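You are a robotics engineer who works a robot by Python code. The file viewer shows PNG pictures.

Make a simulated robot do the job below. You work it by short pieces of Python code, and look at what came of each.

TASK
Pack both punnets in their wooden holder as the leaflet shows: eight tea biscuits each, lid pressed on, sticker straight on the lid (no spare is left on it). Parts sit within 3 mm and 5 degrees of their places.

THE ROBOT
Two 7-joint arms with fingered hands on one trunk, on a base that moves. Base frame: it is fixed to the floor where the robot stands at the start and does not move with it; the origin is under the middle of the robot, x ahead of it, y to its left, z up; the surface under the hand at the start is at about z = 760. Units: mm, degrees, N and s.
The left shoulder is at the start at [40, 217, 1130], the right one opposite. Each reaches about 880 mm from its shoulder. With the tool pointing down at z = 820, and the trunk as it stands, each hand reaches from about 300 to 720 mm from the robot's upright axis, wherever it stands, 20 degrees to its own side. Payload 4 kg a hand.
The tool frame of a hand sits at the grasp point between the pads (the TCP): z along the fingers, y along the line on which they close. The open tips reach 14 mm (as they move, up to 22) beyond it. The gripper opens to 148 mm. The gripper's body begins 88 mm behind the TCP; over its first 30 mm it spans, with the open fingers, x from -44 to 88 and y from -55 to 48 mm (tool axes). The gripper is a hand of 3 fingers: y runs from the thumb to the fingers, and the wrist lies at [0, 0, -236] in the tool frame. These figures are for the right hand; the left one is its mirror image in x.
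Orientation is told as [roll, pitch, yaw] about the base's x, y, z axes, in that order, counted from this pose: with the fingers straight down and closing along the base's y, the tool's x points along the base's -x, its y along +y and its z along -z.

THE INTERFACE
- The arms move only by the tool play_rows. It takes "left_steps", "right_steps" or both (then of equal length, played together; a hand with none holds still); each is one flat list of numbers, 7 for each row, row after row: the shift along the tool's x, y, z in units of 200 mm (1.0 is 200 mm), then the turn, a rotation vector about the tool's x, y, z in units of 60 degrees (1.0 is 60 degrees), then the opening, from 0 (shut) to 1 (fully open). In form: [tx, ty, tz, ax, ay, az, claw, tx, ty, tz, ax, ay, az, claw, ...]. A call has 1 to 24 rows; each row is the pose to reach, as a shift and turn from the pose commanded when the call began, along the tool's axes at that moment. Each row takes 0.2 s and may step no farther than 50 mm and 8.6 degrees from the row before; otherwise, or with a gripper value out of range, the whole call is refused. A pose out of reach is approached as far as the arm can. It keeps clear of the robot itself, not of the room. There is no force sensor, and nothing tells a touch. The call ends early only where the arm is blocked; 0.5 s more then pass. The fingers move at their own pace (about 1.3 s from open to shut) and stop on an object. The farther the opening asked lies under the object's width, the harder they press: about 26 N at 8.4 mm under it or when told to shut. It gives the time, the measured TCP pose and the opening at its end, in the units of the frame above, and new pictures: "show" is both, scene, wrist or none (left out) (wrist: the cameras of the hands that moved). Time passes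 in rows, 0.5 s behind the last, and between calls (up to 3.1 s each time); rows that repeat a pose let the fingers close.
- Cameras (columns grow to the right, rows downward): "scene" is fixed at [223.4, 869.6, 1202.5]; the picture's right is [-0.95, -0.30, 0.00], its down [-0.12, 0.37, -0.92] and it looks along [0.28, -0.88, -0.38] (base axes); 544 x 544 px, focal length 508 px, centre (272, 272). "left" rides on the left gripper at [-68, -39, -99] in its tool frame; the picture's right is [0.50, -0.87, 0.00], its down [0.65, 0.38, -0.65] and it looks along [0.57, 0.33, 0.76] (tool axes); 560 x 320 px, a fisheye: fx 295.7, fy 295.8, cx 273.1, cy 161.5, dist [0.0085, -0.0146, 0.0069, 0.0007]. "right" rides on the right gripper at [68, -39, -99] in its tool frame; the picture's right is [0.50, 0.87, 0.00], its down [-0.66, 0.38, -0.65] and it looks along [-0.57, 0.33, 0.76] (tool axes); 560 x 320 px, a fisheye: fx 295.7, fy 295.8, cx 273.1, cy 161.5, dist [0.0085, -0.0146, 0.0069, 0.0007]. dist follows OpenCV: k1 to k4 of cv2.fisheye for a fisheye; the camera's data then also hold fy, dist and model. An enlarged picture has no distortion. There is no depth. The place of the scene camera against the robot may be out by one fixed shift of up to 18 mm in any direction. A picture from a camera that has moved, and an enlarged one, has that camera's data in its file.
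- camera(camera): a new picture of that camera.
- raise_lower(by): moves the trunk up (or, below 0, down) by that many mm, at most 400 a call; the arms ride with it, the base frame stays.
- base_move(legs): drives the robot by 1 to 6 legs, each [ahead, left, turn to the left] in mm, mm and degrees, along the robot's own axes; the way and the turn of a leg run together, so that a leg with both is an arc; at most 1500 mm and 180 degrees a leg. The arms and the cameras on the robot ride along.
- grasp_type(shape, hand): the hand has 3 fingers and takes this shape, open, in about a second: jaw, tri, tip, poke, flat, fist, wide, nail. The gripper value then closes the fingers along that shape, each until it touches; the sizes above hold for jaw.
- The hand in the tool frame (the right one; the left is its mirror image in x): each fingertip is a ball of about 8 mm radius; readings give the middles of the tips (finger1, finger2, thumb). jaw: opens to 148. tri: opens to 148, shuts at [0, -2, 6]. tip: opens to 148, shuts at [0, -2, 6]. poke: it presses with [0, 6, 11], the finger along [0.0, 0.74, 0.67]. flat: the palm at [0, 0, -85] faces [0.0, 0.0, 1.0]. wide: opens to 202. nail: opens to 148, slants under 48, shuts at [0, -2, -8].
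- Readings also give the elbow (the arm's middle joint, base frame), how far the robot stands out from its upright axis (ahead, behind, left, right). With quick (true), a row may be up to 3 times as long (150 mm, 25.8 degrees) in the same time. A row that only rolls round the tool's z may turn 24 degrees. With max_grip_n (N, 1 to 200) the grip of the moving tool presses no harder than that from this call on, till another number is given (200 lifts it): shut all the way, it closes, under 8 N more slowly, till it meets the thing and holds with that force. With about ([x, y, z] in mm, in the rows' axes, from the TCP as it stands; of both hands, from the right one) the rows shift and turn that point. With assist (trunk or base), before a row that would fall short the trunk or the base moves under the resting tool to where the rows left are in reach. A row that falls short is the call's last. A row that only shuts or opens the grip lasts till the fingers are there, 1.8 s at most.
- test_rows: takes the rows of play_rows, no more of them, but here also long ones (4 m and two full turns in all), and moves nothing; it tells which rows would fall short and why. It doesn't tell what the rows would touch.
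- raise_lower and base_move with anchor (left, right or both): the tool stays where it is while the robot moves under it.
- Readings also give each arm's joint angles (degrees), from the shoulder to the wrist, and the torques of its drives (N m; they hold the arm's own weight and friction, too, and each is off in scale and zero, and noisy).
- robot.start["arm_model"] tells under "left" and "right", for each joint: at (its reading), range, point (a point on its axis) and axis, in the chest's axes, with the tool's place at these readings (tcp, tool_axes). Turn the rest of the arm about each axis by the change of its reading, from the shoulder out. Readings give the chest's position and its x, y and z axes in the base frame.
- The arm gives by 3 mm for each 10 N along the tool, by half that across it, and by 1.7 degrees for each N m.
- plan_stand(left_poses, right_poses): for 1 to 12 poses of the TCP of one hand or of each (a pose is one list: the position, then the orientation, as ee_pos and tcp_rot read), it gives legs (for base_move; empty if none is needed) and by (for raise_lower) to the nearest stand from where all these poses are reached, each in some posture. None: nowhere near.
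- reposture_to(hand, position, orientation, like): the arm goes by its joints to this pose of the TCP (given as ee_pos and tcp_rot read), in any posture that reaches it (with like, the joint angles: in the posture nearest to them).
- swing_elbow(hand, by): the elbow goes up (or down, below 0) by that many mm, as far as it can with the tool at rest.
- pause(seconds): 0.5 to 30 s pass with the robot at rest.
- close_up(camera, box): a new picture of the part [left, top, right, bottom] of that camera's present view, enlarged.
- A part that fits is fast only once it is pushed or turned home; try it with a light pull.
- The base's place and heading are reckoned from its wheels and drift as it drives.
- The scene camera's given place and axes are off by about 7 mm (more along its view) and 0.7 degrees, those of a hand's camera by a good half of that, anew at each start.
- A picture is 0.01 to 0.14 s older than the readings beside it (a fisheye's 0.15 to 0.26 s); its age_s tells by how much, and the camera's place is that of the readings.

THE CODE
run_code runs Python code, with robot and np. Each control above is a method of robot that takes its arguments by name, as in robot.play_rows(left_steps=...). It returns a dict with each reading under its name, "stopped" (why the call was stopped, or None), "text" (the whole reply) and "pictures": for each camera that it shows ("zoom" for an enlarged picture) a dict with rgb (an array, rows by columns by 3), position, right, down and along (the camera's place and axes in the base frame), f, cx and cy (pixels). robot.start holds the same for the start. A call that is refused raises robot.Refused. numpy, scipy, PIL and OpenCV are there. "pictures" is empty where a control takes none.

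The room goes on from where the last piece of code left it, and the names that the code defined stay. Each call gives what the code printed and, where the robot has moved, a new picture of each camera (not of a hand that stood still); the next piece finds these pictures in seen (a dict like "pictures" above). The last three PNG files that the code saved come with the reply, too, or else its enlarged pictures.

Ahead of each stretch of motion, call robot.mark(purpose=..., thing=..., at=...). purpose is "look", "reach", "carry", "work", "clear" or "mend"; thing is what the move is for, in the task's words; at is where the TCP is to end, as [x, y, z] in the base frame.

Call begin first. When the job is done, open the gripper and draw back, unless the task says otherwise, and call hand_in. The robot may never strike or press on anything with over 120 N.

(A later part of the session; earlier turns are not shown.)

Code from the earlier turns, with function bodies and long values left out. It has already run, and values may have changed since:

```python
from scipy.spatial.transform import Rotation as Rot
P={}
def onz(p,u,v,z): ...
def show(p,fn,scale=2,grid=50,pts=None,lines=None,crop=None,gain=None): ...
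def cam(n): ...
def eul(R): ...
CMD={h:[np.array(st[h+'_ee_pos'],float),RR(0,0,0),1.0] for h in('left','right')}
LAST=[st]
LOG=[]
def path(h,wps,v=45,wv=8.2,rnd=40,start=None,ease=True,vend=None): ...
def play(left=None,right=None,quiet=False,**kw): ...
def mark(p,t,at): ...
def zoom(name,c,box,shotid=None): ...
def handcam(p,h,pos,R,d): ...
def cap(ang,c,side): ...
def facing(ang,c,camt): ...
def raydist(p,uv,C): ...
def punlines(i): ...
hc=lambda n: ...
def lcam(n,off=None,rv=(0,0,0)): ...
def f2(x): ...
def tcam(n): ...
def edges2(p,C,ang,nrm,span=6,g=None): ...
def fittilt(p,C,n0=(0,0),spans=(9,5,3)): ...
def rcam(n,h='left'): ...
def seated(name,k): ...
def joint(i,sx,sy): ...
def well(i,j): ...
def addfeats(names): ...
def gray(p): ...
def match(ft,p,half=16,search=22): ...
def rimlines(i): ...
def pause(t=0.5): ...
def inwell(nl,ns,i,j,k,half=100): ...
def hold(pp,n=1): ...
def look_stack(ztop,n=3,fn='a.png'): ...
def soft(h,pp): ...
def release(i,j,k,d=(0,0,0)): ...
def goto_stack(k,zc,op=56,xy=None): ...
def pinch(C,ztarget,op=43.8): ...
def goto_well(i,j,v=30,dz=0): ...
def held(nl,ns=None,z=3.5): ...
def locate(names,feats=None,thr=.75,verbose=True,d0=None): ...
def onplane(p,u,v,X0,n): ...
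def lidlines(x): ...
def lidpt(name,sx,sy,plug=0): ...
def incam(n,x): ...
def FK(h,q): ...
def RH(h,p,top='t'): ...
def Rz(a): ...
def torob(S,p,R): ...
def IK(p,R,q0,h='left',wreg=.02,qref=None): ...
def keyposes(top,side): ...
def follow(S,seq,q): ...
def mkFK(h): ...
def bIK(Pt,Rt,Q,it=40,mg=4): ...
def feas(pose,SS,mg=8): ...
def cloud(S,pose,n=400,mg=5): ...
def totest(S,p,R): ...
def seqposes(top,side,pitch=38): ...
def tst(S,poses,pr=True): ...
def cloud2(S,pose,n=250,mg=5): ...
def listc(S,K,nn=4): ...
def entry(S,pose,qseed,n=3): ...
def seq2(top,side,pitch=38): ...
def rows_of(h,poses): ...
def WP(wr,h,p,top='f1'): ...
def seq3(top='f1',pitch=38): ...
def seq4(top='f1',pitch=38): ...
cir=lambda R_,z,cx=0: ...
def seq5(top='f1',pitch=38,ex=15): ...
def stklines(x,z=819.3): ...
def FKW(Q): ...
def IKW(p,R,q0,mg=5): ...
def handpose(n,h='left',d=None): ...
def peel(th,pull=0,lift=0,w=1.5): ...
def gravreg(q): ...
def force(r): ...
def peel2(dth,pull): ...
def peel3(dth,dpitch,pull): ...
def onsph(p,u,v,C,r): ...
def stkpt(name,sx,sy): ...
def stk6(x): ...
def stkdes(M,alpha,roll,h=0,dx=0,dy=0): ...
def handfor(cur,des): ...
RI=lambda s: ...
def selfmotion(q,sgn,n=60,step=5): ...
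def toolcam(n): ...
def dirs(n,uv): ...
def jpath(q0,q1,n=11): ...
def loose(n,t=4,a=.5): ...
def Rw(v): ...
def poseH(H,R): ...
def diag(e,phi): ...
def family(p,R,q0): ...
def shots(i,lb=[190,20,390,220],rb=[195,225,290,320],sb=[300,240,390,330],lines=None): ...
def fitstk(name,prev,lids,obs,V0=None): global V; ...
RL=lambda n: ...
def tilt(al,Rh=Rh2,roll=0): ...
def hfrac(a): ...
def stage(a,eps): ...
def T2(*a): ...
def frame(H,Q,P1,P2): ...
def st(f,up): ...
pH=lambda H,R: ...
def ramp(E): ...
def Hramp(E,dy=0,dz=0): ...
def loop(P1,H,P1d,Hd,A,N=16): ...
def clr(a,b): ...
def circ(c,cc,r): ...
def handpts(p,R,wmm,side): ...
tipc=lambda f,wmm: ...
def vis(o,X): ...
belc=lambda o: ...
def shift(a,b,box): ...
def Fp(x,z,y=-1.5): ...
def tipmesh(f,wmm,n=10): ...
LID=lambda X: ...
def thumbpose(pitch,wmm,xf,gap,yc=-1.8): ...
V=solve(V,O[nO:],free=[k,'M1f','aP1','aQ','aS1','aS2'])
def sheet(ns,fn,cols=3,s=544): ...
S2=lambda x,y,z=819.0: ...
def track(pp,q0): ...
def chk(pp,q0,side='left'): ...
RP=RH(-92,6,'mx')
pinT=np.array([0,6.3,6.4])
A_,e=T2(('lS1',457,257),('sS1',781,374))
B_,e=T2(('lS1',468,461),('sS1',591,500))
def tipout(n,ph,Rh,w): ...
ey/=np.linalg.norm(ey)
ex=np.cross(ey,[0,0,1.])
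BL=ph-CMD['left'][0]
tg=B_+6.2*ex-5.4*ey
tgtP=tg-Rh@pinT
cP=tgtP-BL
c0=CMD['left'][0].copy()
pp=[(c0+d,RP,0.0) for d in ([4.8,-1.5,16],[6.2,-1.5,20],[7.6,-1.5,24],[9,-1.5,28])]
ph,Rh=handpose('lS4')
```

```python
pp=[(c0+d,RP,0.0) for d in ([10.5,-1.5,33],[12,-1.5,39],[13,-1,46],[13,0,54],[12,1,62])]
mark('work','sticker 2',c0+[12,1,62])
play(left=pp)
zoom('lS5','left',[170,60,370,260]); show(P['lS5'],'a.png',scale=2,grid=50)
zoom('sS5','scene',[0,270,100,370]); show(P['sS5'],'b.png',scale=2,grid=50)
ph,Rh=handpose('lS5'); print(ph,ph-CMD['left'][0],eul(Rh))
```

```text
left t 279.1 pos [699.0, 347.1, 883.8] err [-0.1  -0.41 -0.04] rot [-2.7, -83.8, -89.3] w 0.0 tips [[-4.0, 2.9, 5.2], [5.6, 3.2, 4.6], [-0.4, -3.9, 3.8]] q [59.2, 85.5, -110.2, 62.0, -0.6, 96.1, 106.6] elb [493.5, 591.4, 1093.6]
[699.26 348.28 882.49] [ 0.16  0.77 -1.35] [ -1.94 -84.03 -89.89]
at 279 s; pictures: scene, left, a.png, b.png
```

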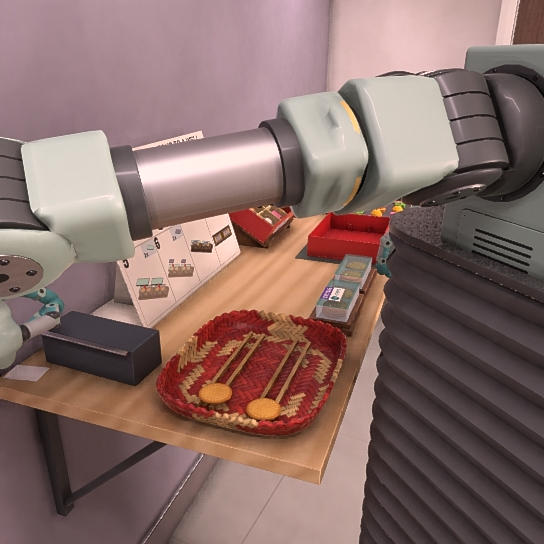

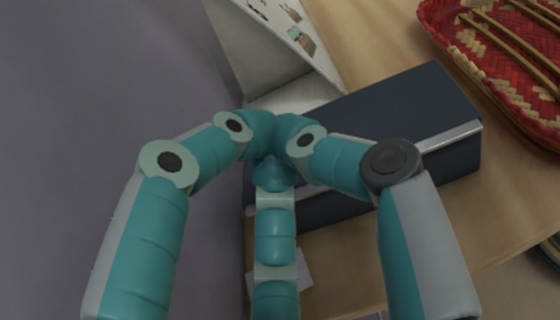

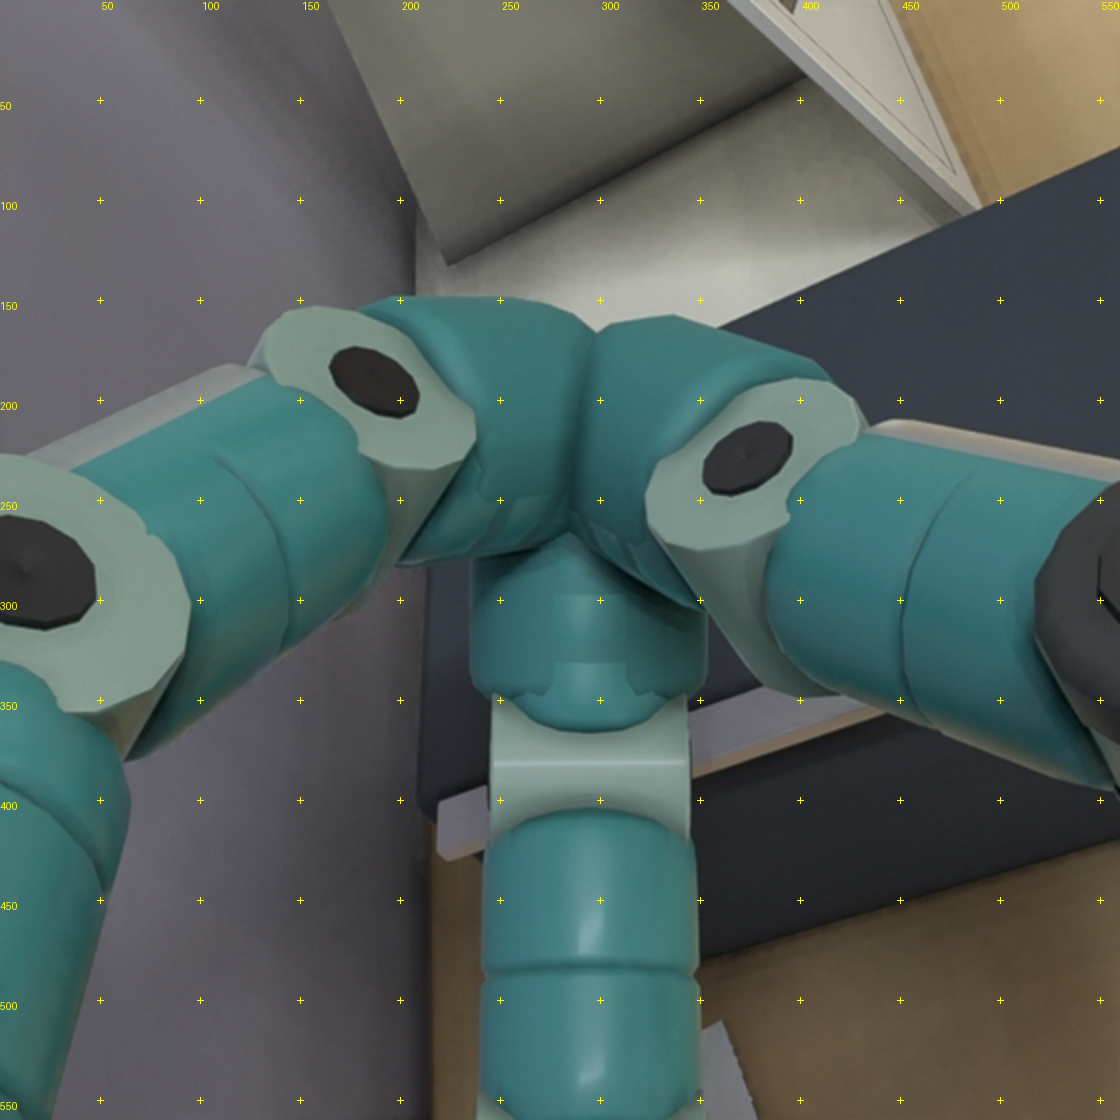

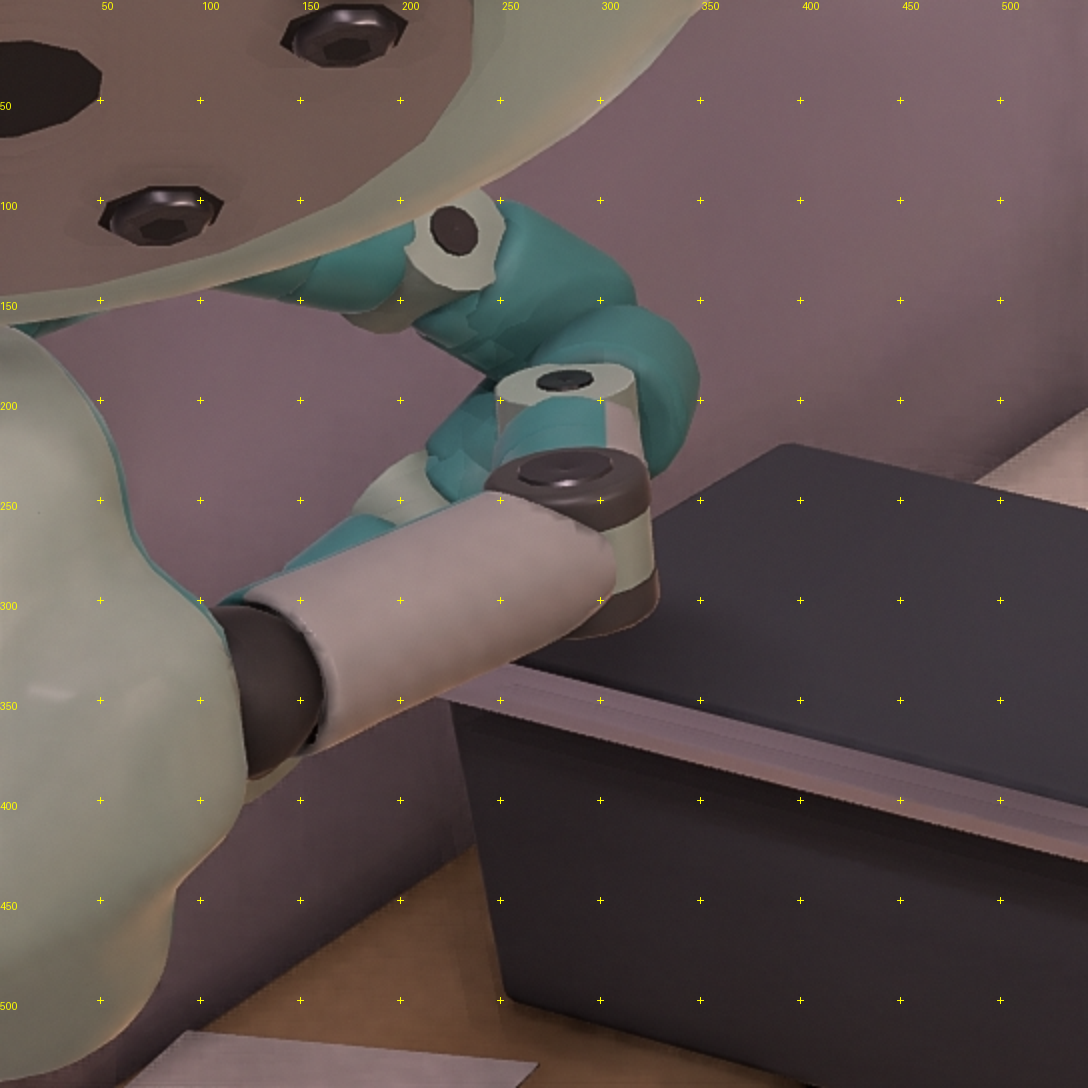

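```python
zoom('sS6','scene',[0,330,80,410]); show(P['sS6'],'a.png',scale=2,grid=50)
zoom('lS6','left',[210,210,350,320]); show(P['lS6'],'b.png',scale=2,grid=50)
print(P['sS6']['rgb'].shape,P['lS6']['rgb'].shape)
```

```text
(544, 544, 3) (560, 560, 3)
at 279 s; pictures: a.png, b.png
```

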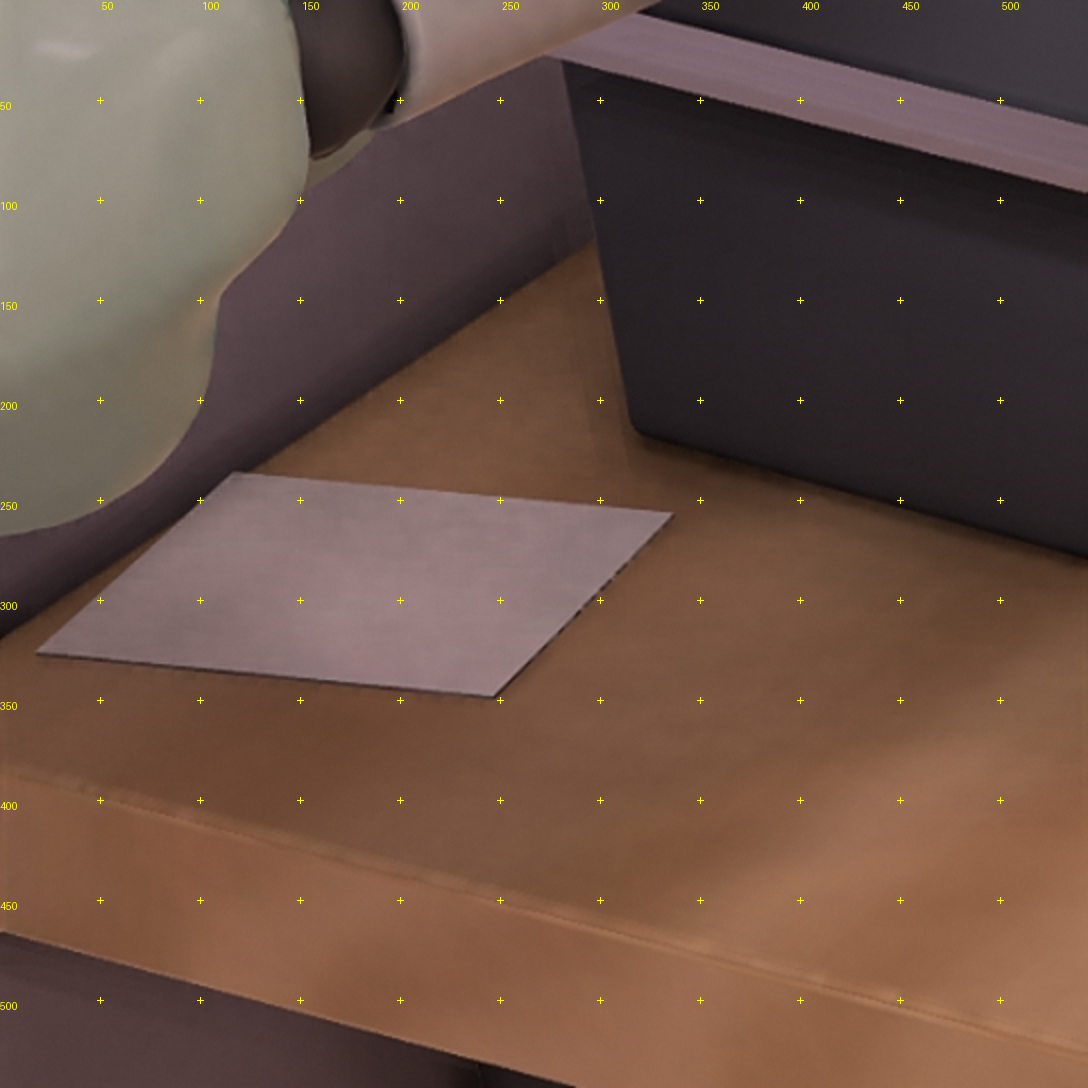

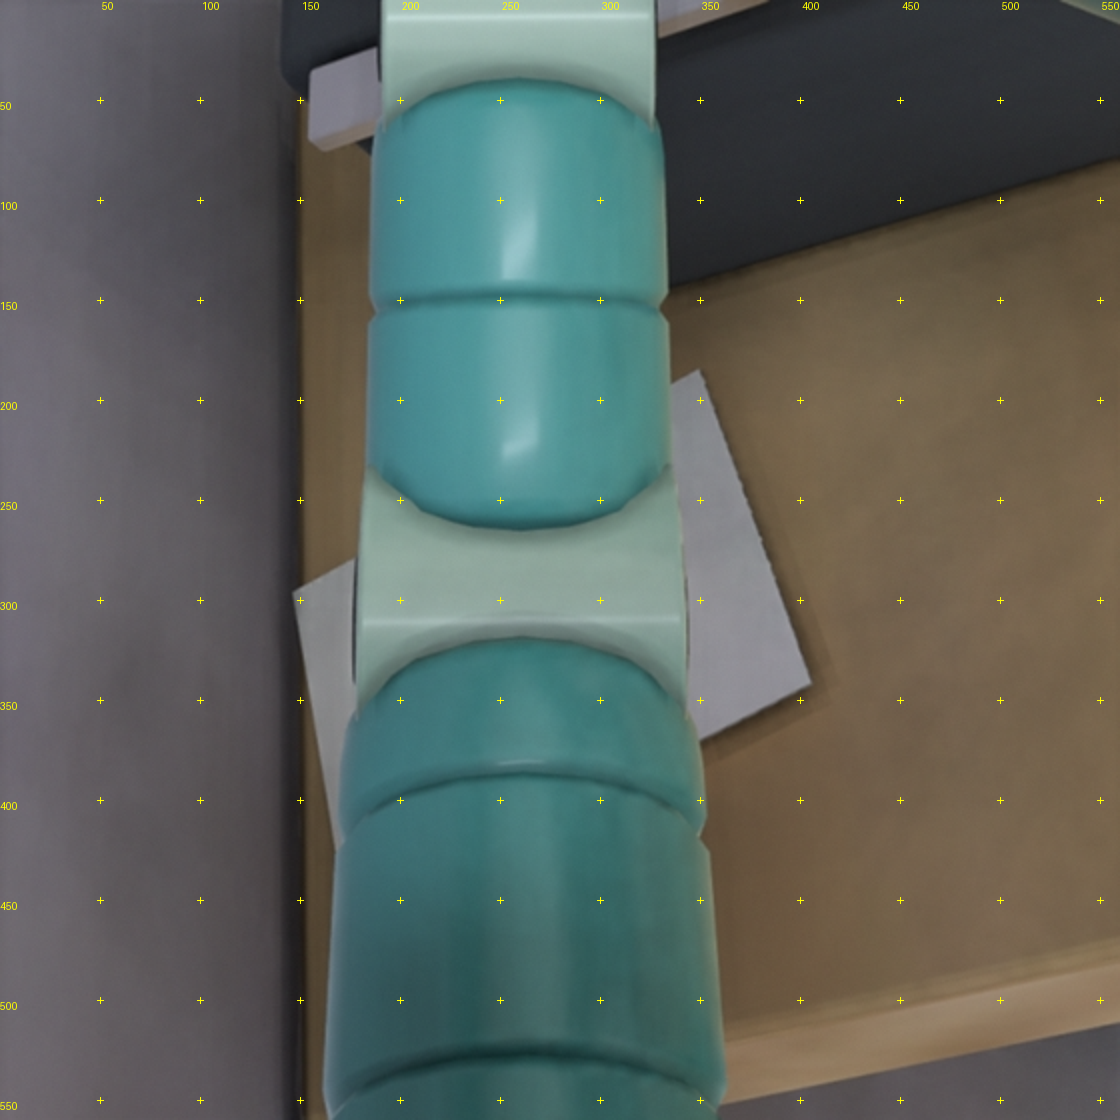

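```python
K={}
K['a'],e=T2(('lS6',699,370),('sS6',674,513)); print(K['a'],e)
K['b'],e=T2(('lS6',812,684),('sS6',494,695)); print(K['b'],e)
K['d'],e=T2(('lS6',293,593),('sS6',234,472)); print(K['d'],e)
for uv in [(674,513),(494,695),(36,652),(234,472)]: print(onz(cam('sS6'),uv[0]/2,uv[1]/2,760.3).round(1),onz(cam('sS6'),uv[0]/2,uv[1]/2,759.3).round(1))
print('table back',[onz(cam('sS6'),u/2,v/2,759.6).round(1) for u,v in[(0,636),(595,238)]],[onz(cam('lS6'),u/2,v/2,759.6).round(1) for u,v in[(303,200),(307,1100)]])
print('table end',[onz(cam('sS6'),u/2,v/2,759.6).round(1) for u,v in[(0,765),(1088,1040)]],[onz(cam('lS6'),u/2,v/2,759.6).round(1) for u,v in[(725,1030),(1120,945)]])
print('disp',[onz(cam('sS6'),u/2,v/2,759.6).round(1) for u,v in[(636,432),(1088,556)]])
```

```text
[743.51 324.32 756.52] [0.3, 0.3]
[736.73 360.63 757.21] [0.6, 0.6]
[797.78 333.65 756.24] [0.9, 0.9]
[738.8 328.5 760.3] [740.  327.3 759.3]
[732.7 363.6 760.3] [733.9 362.5 759.3]
[785.3 373.2 760.3] [786.7 372.1 759.3]
[791.6 337.9 760.3] [792.9 336.7 759.3]
table back [array([792.3, 371.3, 759.6]), array([789.8, 282. , 759.6])] [array([793.7, 284.4, 759.6]), array([795.7, 386.3, 759.6])]
table end [array([773.8, 390.2, 759.6]), array([635. , 391.8, 759.6])] [array([750.6, 389. , 759.6]), array([713.3, 389.8, 759.6])]
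disp [array([755.4, 315.4, 759.6]), array([690.2, 319.7, 759.6])]
at 279 s; pictures: none, as the robot has not moved
```

```python
for k in P:
    sh=P[k].get('shot','')
    try: t=float(sh[2:])
    except: continue
    if t>=170 and t<240: print(k,sh,end='; ')
print()
for r,c in LOG:
    if 195<r['t']<245: print(r['t'],np.round(c['left'][0],1),eul(c['left'][1]).round(0),round(c['left'][2]*148,1),'| R',np.round(c['right'][0],1),eul(c['right'][1]).round(0),round(c['right'][2]*148,1))
for k in ['st1','st2','H1','H2','H3','H4','H5','H6','H7','H8','H9','H10']: print(k,V[k])
```

```text
lb2 tl171.0; sb2x ts171.0; lb2a tl171.0; lb2b tl171.0; lb3 tl174.6; sb3 ts174.6; lb4 tl176.2; sb4 ts176.2; lb4a tl176.2; lb4b tl176.2; sb4b ts176.2; lb5 tl178.4; sb5 ts178.4; sb5b ts178.4; lb5b tl178.4; lb6 tl179.9; sb6 ts179.9; lb7 tl181.2; sb7 ts181.2; lb7a tl181.2; sb7b ts181.2; lb8 tl182.3; sb8 ts182.3; sk8 ts213.2; lb8a tl182.3; lb9 tl186.0; sb9 ts186.0; lb10 tl186.7; sb10 ts186.7; lb11 tl189.3; sb11 ts189.3; sk11 ts221.9; lb11a tl189.3; sb11b ts189.3; lb12 tl189.8; sb12 ts189.8; lb13 tl191.6; sb13 ts191.6; sb13b ts191.6; lb13b tl193; lb14 tl195.9; sb14 ts195.9; lb15 tl198.9; k0 ts198.9; k1 tl199; k3 ts198.9; k4 tl198.9; sk3 ts198.9; lk4 tl198.9; sk5 ts205.9; lk5 tl205.9; sk6 ts211.0; lk6 tl211.0; rk6 tr211.0; rk7 tr211.0; lk8 tl213.2; rk8 tr213.2; sk9 ts216.3; lk9 tl216.3; rk9 tr216.3; sk10 ts219.8; lk10 tl219.8; rk10 tr219.8; lk11 tl221.9; rk11 tr221.9; sk12 ts225.5; lk12 tl225.5; rk12 tr225.5; sk13 ts227.6; lk13 tl227.6; rk13 tr227.6; sk14 ts231.9; lk14 tl231.9; rk14 tr231.9; sk15 ts236.7; lk15 tl236.7; rk15 tr236.7; rk15b tr236.7; lk15b tl236.7; rk15c tr236.7; sk15c ts236.7; 
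195.9 [622. 300. 922.] [  7. -13. 180.] 30.0 | R [   3.5 -290.1  960.2] [ 0.  0. 21.] 92.0
198.9 [622. 300. 922.] [  7. -13. 180.] 30.0 | R [   3.5 -290.1  960.2] [ 0.  0. 21.] 92.0
205.9 [624. 303. 958.] [  7. -13. 180.] 30.0 | R [   3.5 -290.1  960.2] [ 0.  0. 21.] 92.0
211.0 [336.4  57.3 899.4] [  9. -16. 156.] 30.0 | R [   3.5 -290.1  960.2] [ 0.  0. 21.] 92.0
213.2 [352.2  52.2 888.8] [  9. -16. 129.] 30.0 | R [   3.5 -290.1  960.2] [ 0.  0. 21.] 92.0
216.3 [361.3  -8.3 864.7] [-17. -44. 142.] 30.0 | R [   3.5 -290.1  960.2] [ 0.  0. 21.] 92.0
219.8 [376.9 -25.7 849. ] [ 32. -39.  55.] 30.0 | R [   3.5 -290.1  960.2] [ 0.  0. 21.] 92.0
221.9 [363.2  21.6 891.8] [  4. -32.  62.] 30.0 | R [   3.5 -290.1  960.2] [ 0.  0. 21.] 92.0
225.5 [395.4 -20.1 843.8] [ 6. -6. 26.] 30.0 | R [   3.5 -290.1  960.2] [ 0.  0. 21.] 92.0
227.6 [396.8 -22.7 835.6] [ 6. -6. 36.] 30.0 | R [   3.5 -290.1  960.2] [ 0.  0. 21.] 92.0
231.9 [396.7 -22.6 832.4] [ 6. -6. 37.] 30.0 | R [   3.5 -290.1  960.2] [ 0.  0. 21.] 92.0
236.7 [400.1 -27.5 810.2] [31. 10. 38.] 30.0 | R [354.   18.4 833.6] [ 14. -23. -25.] 10.0
240.2 [ 415. -105.  885.] [  0. -28.  95.] 30.0 | R [354.   18.4 833.6] [ 14. -23. -25.] 10.0
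244.2 [405. -75. 862.] [  0. -28.  95.] 22.0 | R [354.   18.4 833.6] [ 14. -23. -25.] 10.0
st1 [592.46 337.04 818.7 ]
st2 [592.43 329.09 818.7 ]
H1 [649.99 349.22 838.39  84.83 -31.24  19.91]
H2 [632.49 284.3  872.6   51.81 -75.46 -12.83]
H3 [638.39 286.28 910.53  43.35 -81.96  -7.52]
H4 [334.27  38.5  853.65  31.93 -76.64 -13.64]
H5 [340.54  33.55 842.64  12.69 -84.27 -35.42]
H6 [335.29  -2.86 818.39   5.55 -38.29 -71.29]
H7 [334.48  27.01 841.42 -18.99 -74.86 -63.34]
H8 [360.82  16.9  817.49 -22.14 -19.32 -97.94]
H9 [361.27  11.4  813.66 -14.57 -12.74 -99.15]
H10 [355.48  10.24 811.97  -9.15 -10.91 -86.6 ]
at 279 s; pictures: none, as the robot has not moved
```

```python
sheet(['sb11','sb12','sb13','sb14','sk3','sk5'],'a.png')
sheet(['sk6','sk8','sk9','sk10','sk11','sk12'],'b.png')
sheet(['lk5','lk9','lk12','sk13','sk14','sk15'],'c.png')
```

```text
at 279 s; pictures: a.png, b.png, c.png
```

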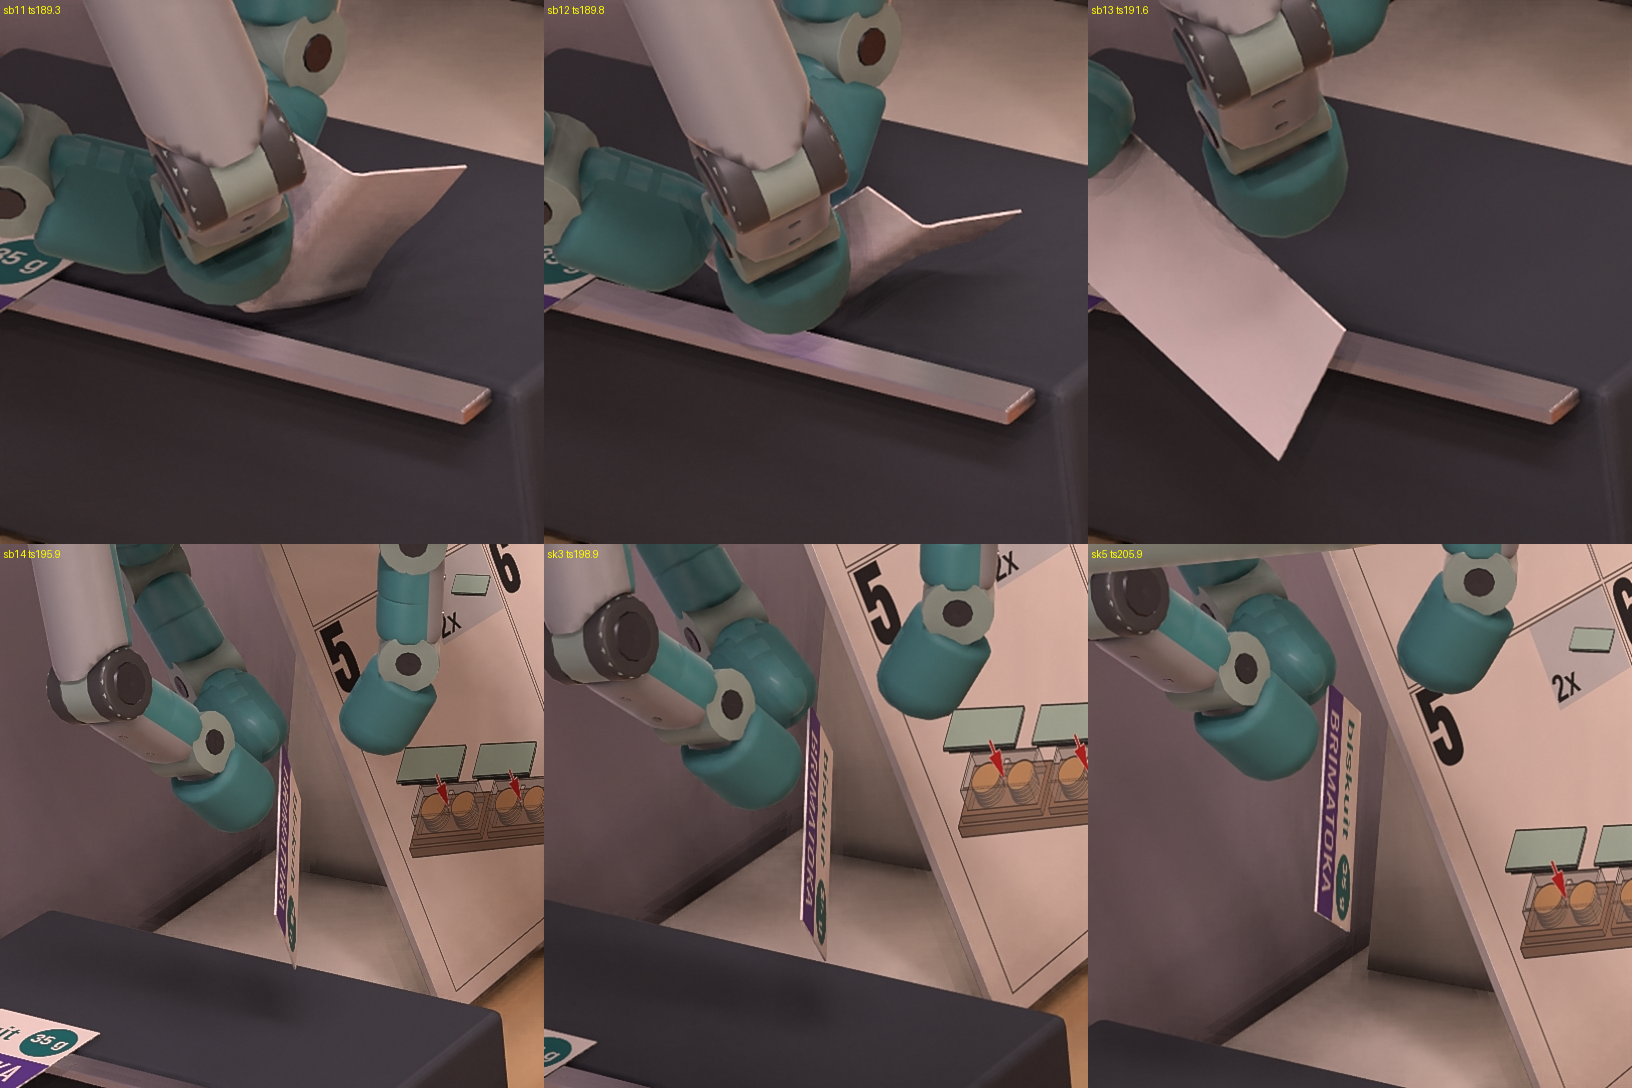

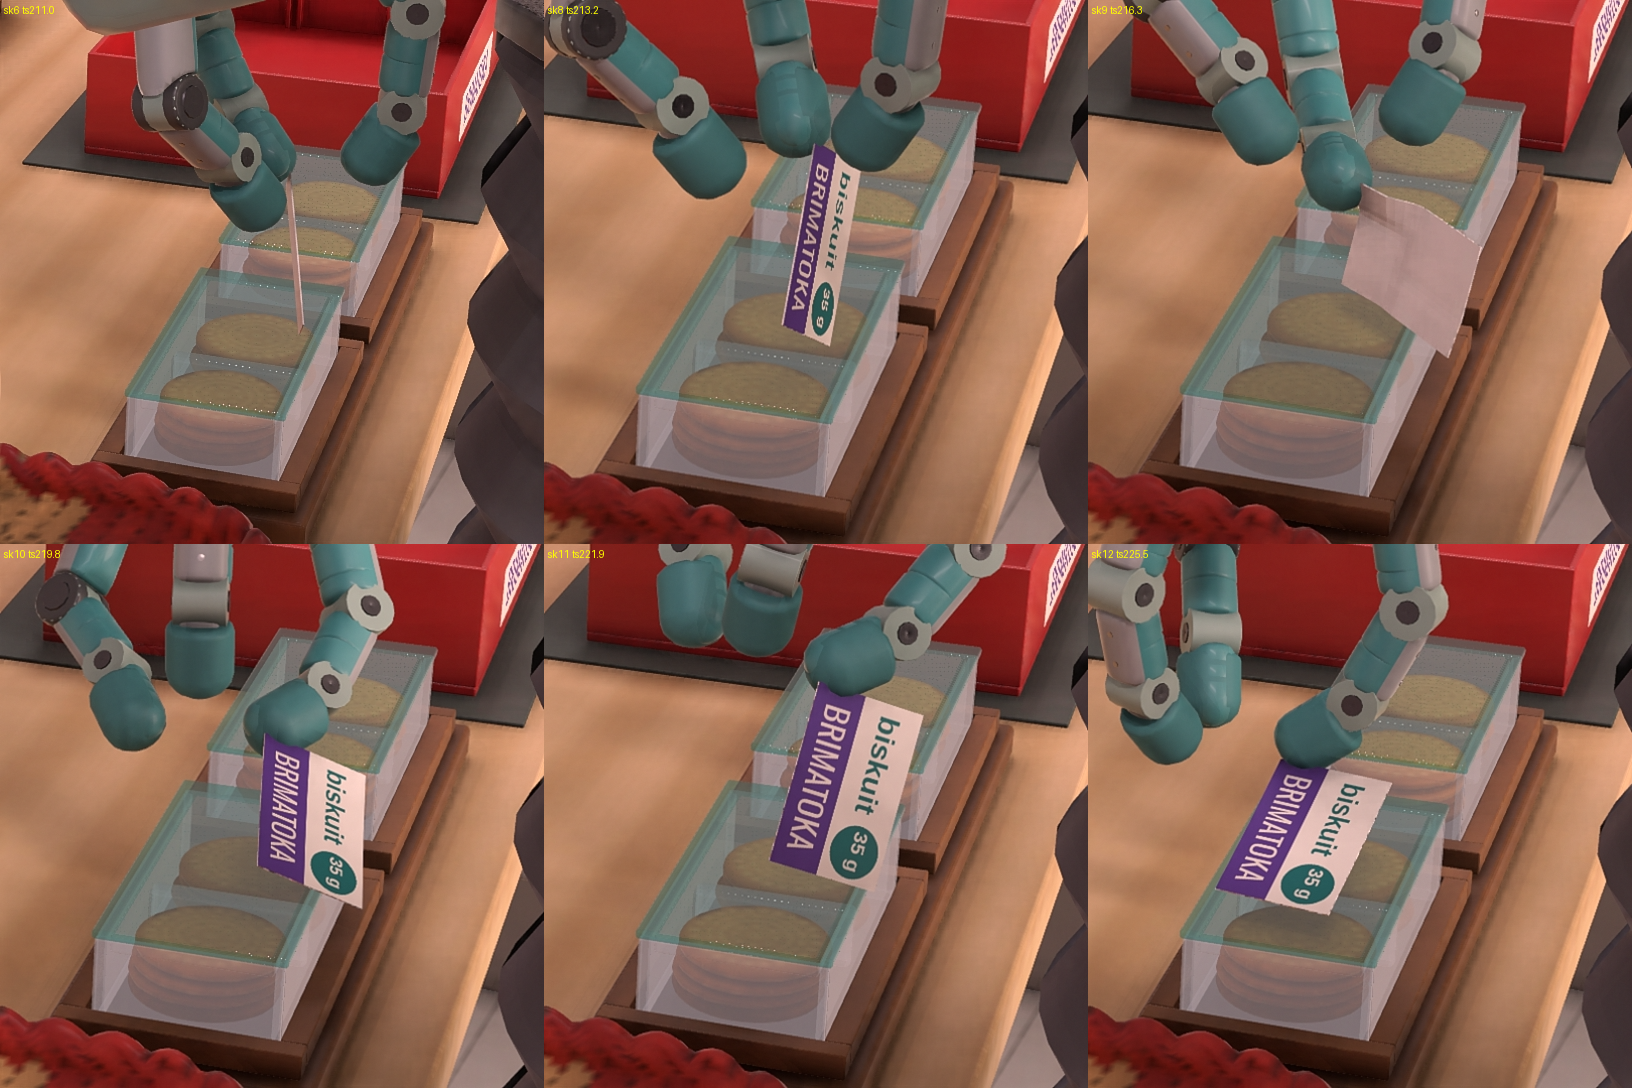

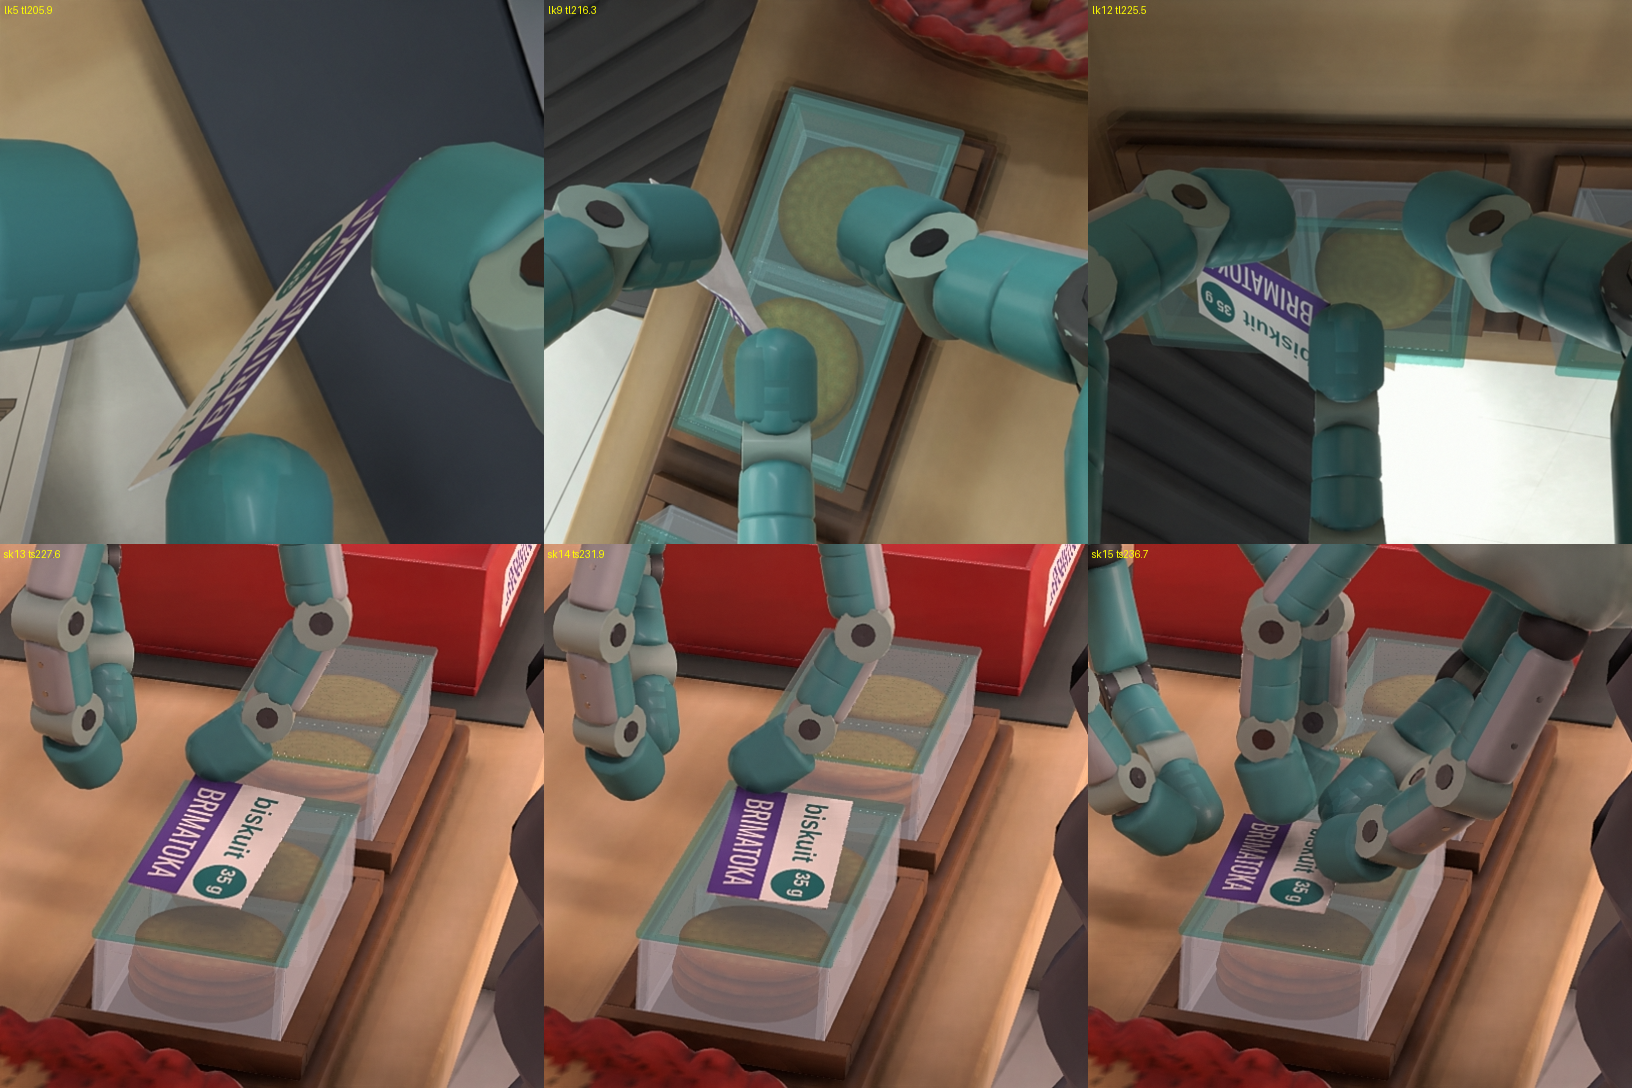

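```python
print([j['range'] for j in robot.start['arm_model']['left']['joints']] if 'joints' in robot.start['arm_model']['left'] else robot.start['arm_model']['left'])
q0=LAST[0]['left_joint angles']
pk=np.array([0,6,11.])
for h_,p_ in [(-70,42),(-60,42),(-75,35),(-50,42)]:
    R_=RH(h_,p_,'t'); c_=np.array([741,346,760.])-R_@pk
    pp=path('left',[((680,395,875),RH(h_,30,'t'),None),(c_+[-8,14,30],R_,None),(c_,R_,None)])
    tr=track(pp,q0); print(h_,p_,len(pp),tr[-1],max(t[2] for t in tr))
    R2=RH(h_-100,p_+5,'t'); c2=np.array([353,-167,860.])-R2@pk
    pp2=path('left',[(c_+[-20,20,130],R_,None),((520,250,930),RH(h_-45,p_+5,'t'),None),(c2,R2,None)],start=pp[-1])
    tr2=track(pp2,tr[-1][0]); print('   ',len(pp2),tr2[-1],max(t[2] for t in tr2))
```

```text
{'at': [110.57, 60.04, -81.73, 124.04, -114.41, 131.93, -70.27], 'range': [[-66.0, 170.0], [-23.0, 147.0], [-147.0, 147.0], [2.0, 144.0], [-164.0, 164.0], [-164.0, 164.0], [-172.0, 172.0]], 'point': [[35.3, 161.3, -3.1], [35.3, 231.4, -4.0], [86.4, 326.6, 14.2], [228.3, 534.0, 70.0], [284.6, 468.2, 106.2], [352.7, 299.9, 158.4], [353.1, 298.5, 103.4]], 'axis': [[-0.0001, -0.9999, 0.0132], [-0.3553, 0.0123, 0.9347], [-0.4668, -0.8686, -0.166], [0.4681, -0.0835, -0.8797], [-0.3604, 0.8909, -0.2763], [0.2885, 0.8275, 0.4817], [-0.0079, 0.0252, 0.9997]], 'slides': [False, False, False, False, False, False, False], 'tcp': [354.5, 294.0, -77.2], 'tool_axes': [[-1.0, -0.0001, -0.0079], [0.0001, 0.9997, -0.0252], [0.0079, -0.0252, -0.9997]]}
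-70 42 19 (array([-61., 122., -28.,  94.,  79.,  59., 167.]), array([ 568.,  480., 1191.]), 35.0) 35.0
    20 (array([-61., 142.,  47., 112., 159., -35., 100.]), array([ 564.,  332., 1255.]), 182.7) 182.7
-60 42 20 (array([-61., 122., -26.,  97.,  89.,  57., 167.]), array([ 568.,  478., 1191.]), 23.5) 23.5
    20 (array([-61., 142.,  46., 113., 159., -30., 104.]), array([ 564.,  333., 1254.]), 171.3) 171.3
-75 35 19 (array([-61., 117., -25.,  90.,  68.,  64., 167.]), array([ 560.,  507., 1176.]), 40.1) 40.1
    20 (array([-61., 142.,  48., 112., 159., -37.,  99.]), array([ 564.,  332., 1255.]), 192.2) 192.2
-50 42 20 (array([ 24.,  93., -69.,  98., 107.,   3., 158.]), array([ 487.,  627., 1123.]), 0.0) 1.0
    20 (array([  88.,   19., -103.,   79.,  145.,  -59.,  132.]), array([ 540.,  193., 1107.]), 0.0) 2.6
at 279 s; pictures: none, as the robot has not moved
```

```python
def RHr(h,p,rho): return RH(h,p,'t')@Rot.from_euler('z',rho,degrees=True).as_matrix()
print(np.abs(RHr(-70,42,30)-RH(-70,42,'B')).max(),np.abs(RHr(-70,42,-30)-RH(-70,42,'B')).max())
for h_,p_,rho in [(-70,42,30),(-60,42,30),(-70,42,45),(-60,45,45),(-50,45,30),(-50,45,45)]:
    R_=RHr(h_,p_,rho); c_=np.array([741,346,760.])-R_@pk
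    pp=path('left',[((680,395,875),RHr(h_,30,rho),None),(c_+[-8,14,30],R_,None),(c_,R_,None)])
    tr=track(pp,q0); print(h_,p_,rho,len(pp),tr[-1],max(t[2] for t in tr))
    R2=RHr(h_-100,p_+5,rho); c2=np.array([353,-167,860.])-R2@pk
    pp2=path('left',[(c_+[-20,20,130],R_,None),((520,250,930),RHr(h_-45,p_+5,rho),None),(c2,R2,None)],start=pp[-1])
    tr2=track(pp2,tr[-1][0]); print('   ',len(pp2),tr2[-1],max(t[2] for t in tr2),'max q7',max(t[0][6] for t in tr2))
```

```text
2.3871748777049007e-05 0.9396984345981061
-70 42 30 15 (array([-59., 114., -19.,  83.,  52.,  49., 167.]), array([ 555.,  520., 1174.]), 0.0) 0.0
    20 (array([-61., 142.,  51., 109.,  10.,  22., 167.]), array([ 563.,  332., 1257.]), 274.0) 274.0 max q7 167.0
-60 42 30 16 (array([-45., 106., -19.,  91.,  61.,  29., 167.]), array([ 531.,  567., 1169.]), 0.0) 0.0
    20 (array([-61., 142.,  46., 113., 159., -30.,  74.]), array([ 564.,  333., 1254.]), 169.5) 169.5 max q7 167.0
-70 42 45 13 (array([-51., 105., -12.,  83.,  34.,  37., 167.]), array([ 533.,  567., 1157.]), 0.0) 0.0
    20 (array([-61., 142.,  36., 118.,  12.,  18., 167.]), array([ 566.,  335., 1250.]), 187.2) 187.2 max q7 167.0
-60 45 45 14 (array([-39., 103., -19.,  92.,  48.,  20., 167.]), array([ 521.,  583., 1164.]), 0.0) 0.0
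    20 (array([-61., 142.,  53., 110.,   6.,  18., 167.]), array([ 563.,  331., 1257.]), 262.3) 262.3 max q7 167.0
-50 45 30 17 (array([  60.,   93., -100.,   98.,   71.,   -6.,  167.]), array([ 482.,  632., 1115.]), 0.1) 0.1
    20 (array([ 73.,  19., -76.,  81., 125., -82., 123.]), array([ 528.,  198., 1029.]), 0.0) 0.0 max q7 161.0
-50 45 45 15 (array([  62.,   93., -102.,   99.,   68.,   -6.,  155.]), array([ 481.,  632., 1115.]), 0.0) 0.0
    20 (array([ 73.,  19., -76.,  81., 126., -81., 107.]), array([ 529.,  200., 1030.]), 0.0) 0.0 max q7 148.0
at 279 s; pictures: none, as the robot has not moved
```

```python
rng=np.random.default_rng(0)
LIM=np.array([[-66,170],[-23,147],[-147,147],[2,144],[-164,164],[-164,164],[-172,172.]])
def sols(p,R,n=40,seeds=None):
    out=[]
    for i in range(n):
        s=np.array([55,85,-105,85,0,0,0.])+np.r_[rng.normal(0,8,4),rng.uniform(-160,160),rng.uniform(-120,120),rng.uniform(-160,160)]
        q,e=IKW(np.array(p)+[7,9,-3],R,s)
        if e<0.5: out.append(q)
    return out
for h_,p_,rho in [(-80,42,0),(-80,42,30),(-70,45,20),(-35,45,20),(-25,45,0)]:
    R_=RHr(h_,p_,rho); c_=np.array([741,346,760.])-R_@pk
    S=sols(c_,R_,24); S.sort(key=lambda q:(q[5]>0,q[4]))
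    print(h_,p_,rho)
    for q in S[::2]: print('   ',q.round(0).astype(int),FKW(q)[2][0,3].round(0))
```

```text
-80 42 0
    [-11  81 -15  72 159 -52 105] [ 485.  619. 1056.]
    [-11  81 -15  72 159 -52 105] [ 485.  619. 1056.]
    [-11  81 -15  72 159 -52 105] [ 485.  619. 1056.]
    [-11  81 -15  72 159 -52 105] [ 485.  619. 1056.]
    [  -8   82  -19   72  -45   51 -104] [ 488.  617. 1061.]
    [  40   87  -78   72  -27   47 -113] [ 502.  607. 1089.]
    [  49   87  -88   72  -26   47 -114] [ 504.  605. 1092.]
    [  54   87  -93   72  -25   47 -115] [ 505.  605. 1093.]
    [  62   87 -102   72  -23   47 -116] [ 506.  603. 1095.]
-80 42 30
    [-13  81 -13  73 159 -51  75] [ 484.  620. 1057.]
    [-13  81 -13  73 159 -51  75] [ 484.  620. 1057.]
    [-13  81 -13  73 159 -51  75] [ 484.  620. 1057.]
    [  25   87  -62   73  -29   47 -142] [ 499.  610. 1087.]
    [  59   87  -99   73  -24   46 -146] [ 504.  606. 1095.]
    [  68   87 -108   73  -22   46 -146] [ 505.  604. 1097.]
    [  74   87 -115   73  -21   46 -147] [ 506.  603. 1099.]
    [  80   86 -123   73  -19   46 -148] [ 507.  602. 1101.]
-70 45 20
    [ -43   99   -8   83 -159  -29   53] [ 516.  592. 1142.]
    [-42  87   7  83 157 -32  88] [ 486.  625. 1094.]
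    [  81   90 -119   83  -29   30 -115] [ 493.  620. 1106.]
    [  71   90 -109   83  -29   30 -115] [ 493.  620. 1106.]
    [  63   90 -102   83  -29   30 -115] [ 493.  619. 1106.]
    [  57   90  -96   83  -29   30 -115] [ 493.  619. 1106.]
    [  44   90  -83   83  -29   30 -115] [ 493.  619. 1107.]
-35 45 20
    [  28   93  -69  107   17  -25 -107] [ 489.  625. 1119.]
    [  49   92  -90  107   19  -25 -110] [ 486.  628. 1115.]
    [  56   92  -96  107   20  -25 -111] [ 485.  628. 1114.]
    [  60   92 -100  107   20  -25 -111] [ 485.  629. 1113.]
    [  63   92 -103  107   21  -26 -112] [ 484.  629. 1112.]
    [-49 115 -19 107 131  36 130] [ 550.  523. 1199.]
    [-33 101 -19 107 159  26  94] [ 515.  593. 1158.]
    [-33 101 -19 107 159  26  94] [ 515.  593. 1158.]
    [-33 101 -19 107 159  26  94] [ 515.  593. 1158.]
-25 45 0
    [ 44  91 -83 110  22 -40 -78] [ 492.  621. 1109.]
    [ 49  91 -89 110  22 -40 -78] [ 492.  621. 1108.]
    [  61   91 -101  110   22  -40  -78] [ 491.  622. 1108.]
    [  64   91 -103  110   22  -40  -78] [ 491.  622. 1107.]
    [  95   91 -134  110   23  -40  -79] [ 489.  623. 1105.]
    [-46 107 -11 110 159  40 121] [ 535.  560. 1174.]
    [-46 107 -11 110 159  40 121] [ 535.  560. 1174.]
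at 279 s; pictures: none, as the robot has not moved
```

```python
for h_,p_,rho in [(-70,45,40),(-65,45,30),(-65,50,30),(-62,50,20)]:
    R_=RHr(h_,p_,rho); c_=np.array([741,346,760.])-R_@pk
    q,e=IKW(c_+[7,9,-3],R_,[57,90,-96,83,-29,30,-125]); 
    hp=handpts(c_,R_,10,'left')[-6:]
    print(h_,p_,rho,q.round(0),e,'body maxx',(hp[:,0]+hp[:,3]).max().round(0))
    R2=RHr(h_-100,p_,rho); c2=np.array([353,-167,860.])-R2@pk
    pp2=path('left',[(c_+[-20,20,130],R_,None),((500,250,930),RHr(h_-55,p_,rho),None),(c2,R2,None)],start=[c_,R_,1])
    tr2=track(pp2,q); 
    for t_,p2 in list(zip(tr2,pp2))[::3]+[(tr2[-1],pp2[-1])]: print('     ',p2[0].round(0),t_[0].astype(int),t_[1],t_[2])
```

```text
-70 45 40 [  57.   90.  -96.   84.  -28.   30. -135.] 1.5403925497540784e-13 body maxx 776.0
      [732. 352. 793.] [  58   93  -94   87  -35   31 -129] [ 483.  631. 1117.] 0.0
      [702. 360. 898.] [  58  104  -80   99  -55   43 -113] [ 439.  667. 1161.] 0.0
      [606. 308. 916.] [  59  104  -76  108  -60   57 -127] [ 442.  666. 1161.] 0.0
      [510. 251. 927.] [  59   97  -69  119  -69   69 -131] [ 473.  640. 1141.] 0.0
      [460. 135. 914.] [  62   73  -66  118  -83   76 -120] [ 548.  533. 1074.] 0.0
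      [416.   9. 895.] [  68   48  -71  104  -91   83 -122] [ 577.  376. 1036.] 0.0
      [ 372. -118.  877.] [  74   22  -78   75  -91   92 -141] [ 539.  213. 1039.] 0.0
      [ 357. -162.  871.] [  76   11  -81   59  -90   98 -153] [ 504.  154. 1048.] 0.0
-65 45 30 [  57.   91.  -96.   88.  -29.   22. -117.] 5.212710579235707e-13 body maxx 783.0
      [733. 352. 794.] [  57   94  -93   91  -37   24 -109] [ 480.  635. 1121.] 0.0
      [702. 360. 899.] [ 55 106 -78 102 -56  36 -94] [ 435.  669. 1171.] 0.0
      [606. 308. 916.] [  57  106  -75  112  -59   50 -110] [ 434.  670. 1170.] 0.0
      [510. 251. 928.] [  56   99  -68  121  -67   63 -115] [ 465.  647. 1150.] 0.0
      [460. 135. 914.] [  59   75  -63  121  -84   72 -103] [ 542.  544. 1074.] 0.0
      [416.   8. 896.] [  66   49  -69  107  -93   80 -105] [ 575.  387. 1030.] 0.0
      [ 372. -119.  878.] [  72   24  -76   79  -93   89 -123] [ 543.  226. 1030.] 0.0
      [ 356. -163.  871.] [  75   13  -78   64  -92   93 -134] [ 512.  168. 1039.] 0.0
-65 50 30 [ 58.  91. -93.  89. -54.  26. -95.] 3.386937664809254e-13 body maxx 788.0
      [734. 351. 794.] [ 59  94 -91  91 -59  28 -90] [ 482.  632. 1120.] 0.0
      [703. 359. 899.] [ 62 104 -79 102 -73  45 -83] [ 439.  668. 1158.] 0.0
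      [606. 308. 916.] [  63  104  -76  113  -72   57 -100] [ 438.  668. 1158.] 0.0
      [510. 250. 928.] [  63   97  -71  123  -77   68 -107] [ 469.  644. 1142.] 0.0
      [460. 135. 914.] [ 66  74 -68 123 -90  74 -98] [ 549.  534. 1082.] 0.0
      [415.   8. 896.] [  71   48  -73  109  -96   81 -101] [ 579.  377. 1046.] 0.0
      [ 371. -119.  878.] [  75   23  -79   81  -95   88 -119] [ 544.  220. 1046.] 0.0
      [ 355. -163.  872.] [  77   13  -81   67  -94   92 -130] [ 513.  164. 1053.] 0.0
-62 50 20 [ 56.  91. -92.  90. -58.  23. -76.] 2.9470687883334876e-13 body maxx 794.0
      [734. 351. 794.] [ 57  94 -90  93 -64  25 -71] [ 481.  633. 1122.] 0.0
      [703. 359. 900.] [ 60 105 -78 104 -76  42 -66] [ 437.  669. 1161.] 0.0
      [607. 307. 916.] [ 62 105 -76 115 -73  53 -85] [ 434.  671. 1162.] 0.0
      [510. 250. 928.] [ 62  98 -70 125 -77  65 -93] [ 465.  648. 1145.] 0.0
      [459. 134. 914.] [ 64  75 -67 124 -91  72 -83] [ 546.  539. 1082.] 0.0
      [415.   7. 896.] [ 70  49 -72 111 -98  79 -86] [ 579.  382. 1044.] 0.0
      [ 371. -120.  878.] [  75   24  -78   84  -96   86 -104] [ 546.  226. 1042.] 0.0
      [ 355. -164.  872.] [  76   14  -80   69  -95   89 -115] [ 517.  171. 1048.] 0.0
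at 279 s; pictures: none, as the robot has not moved
```

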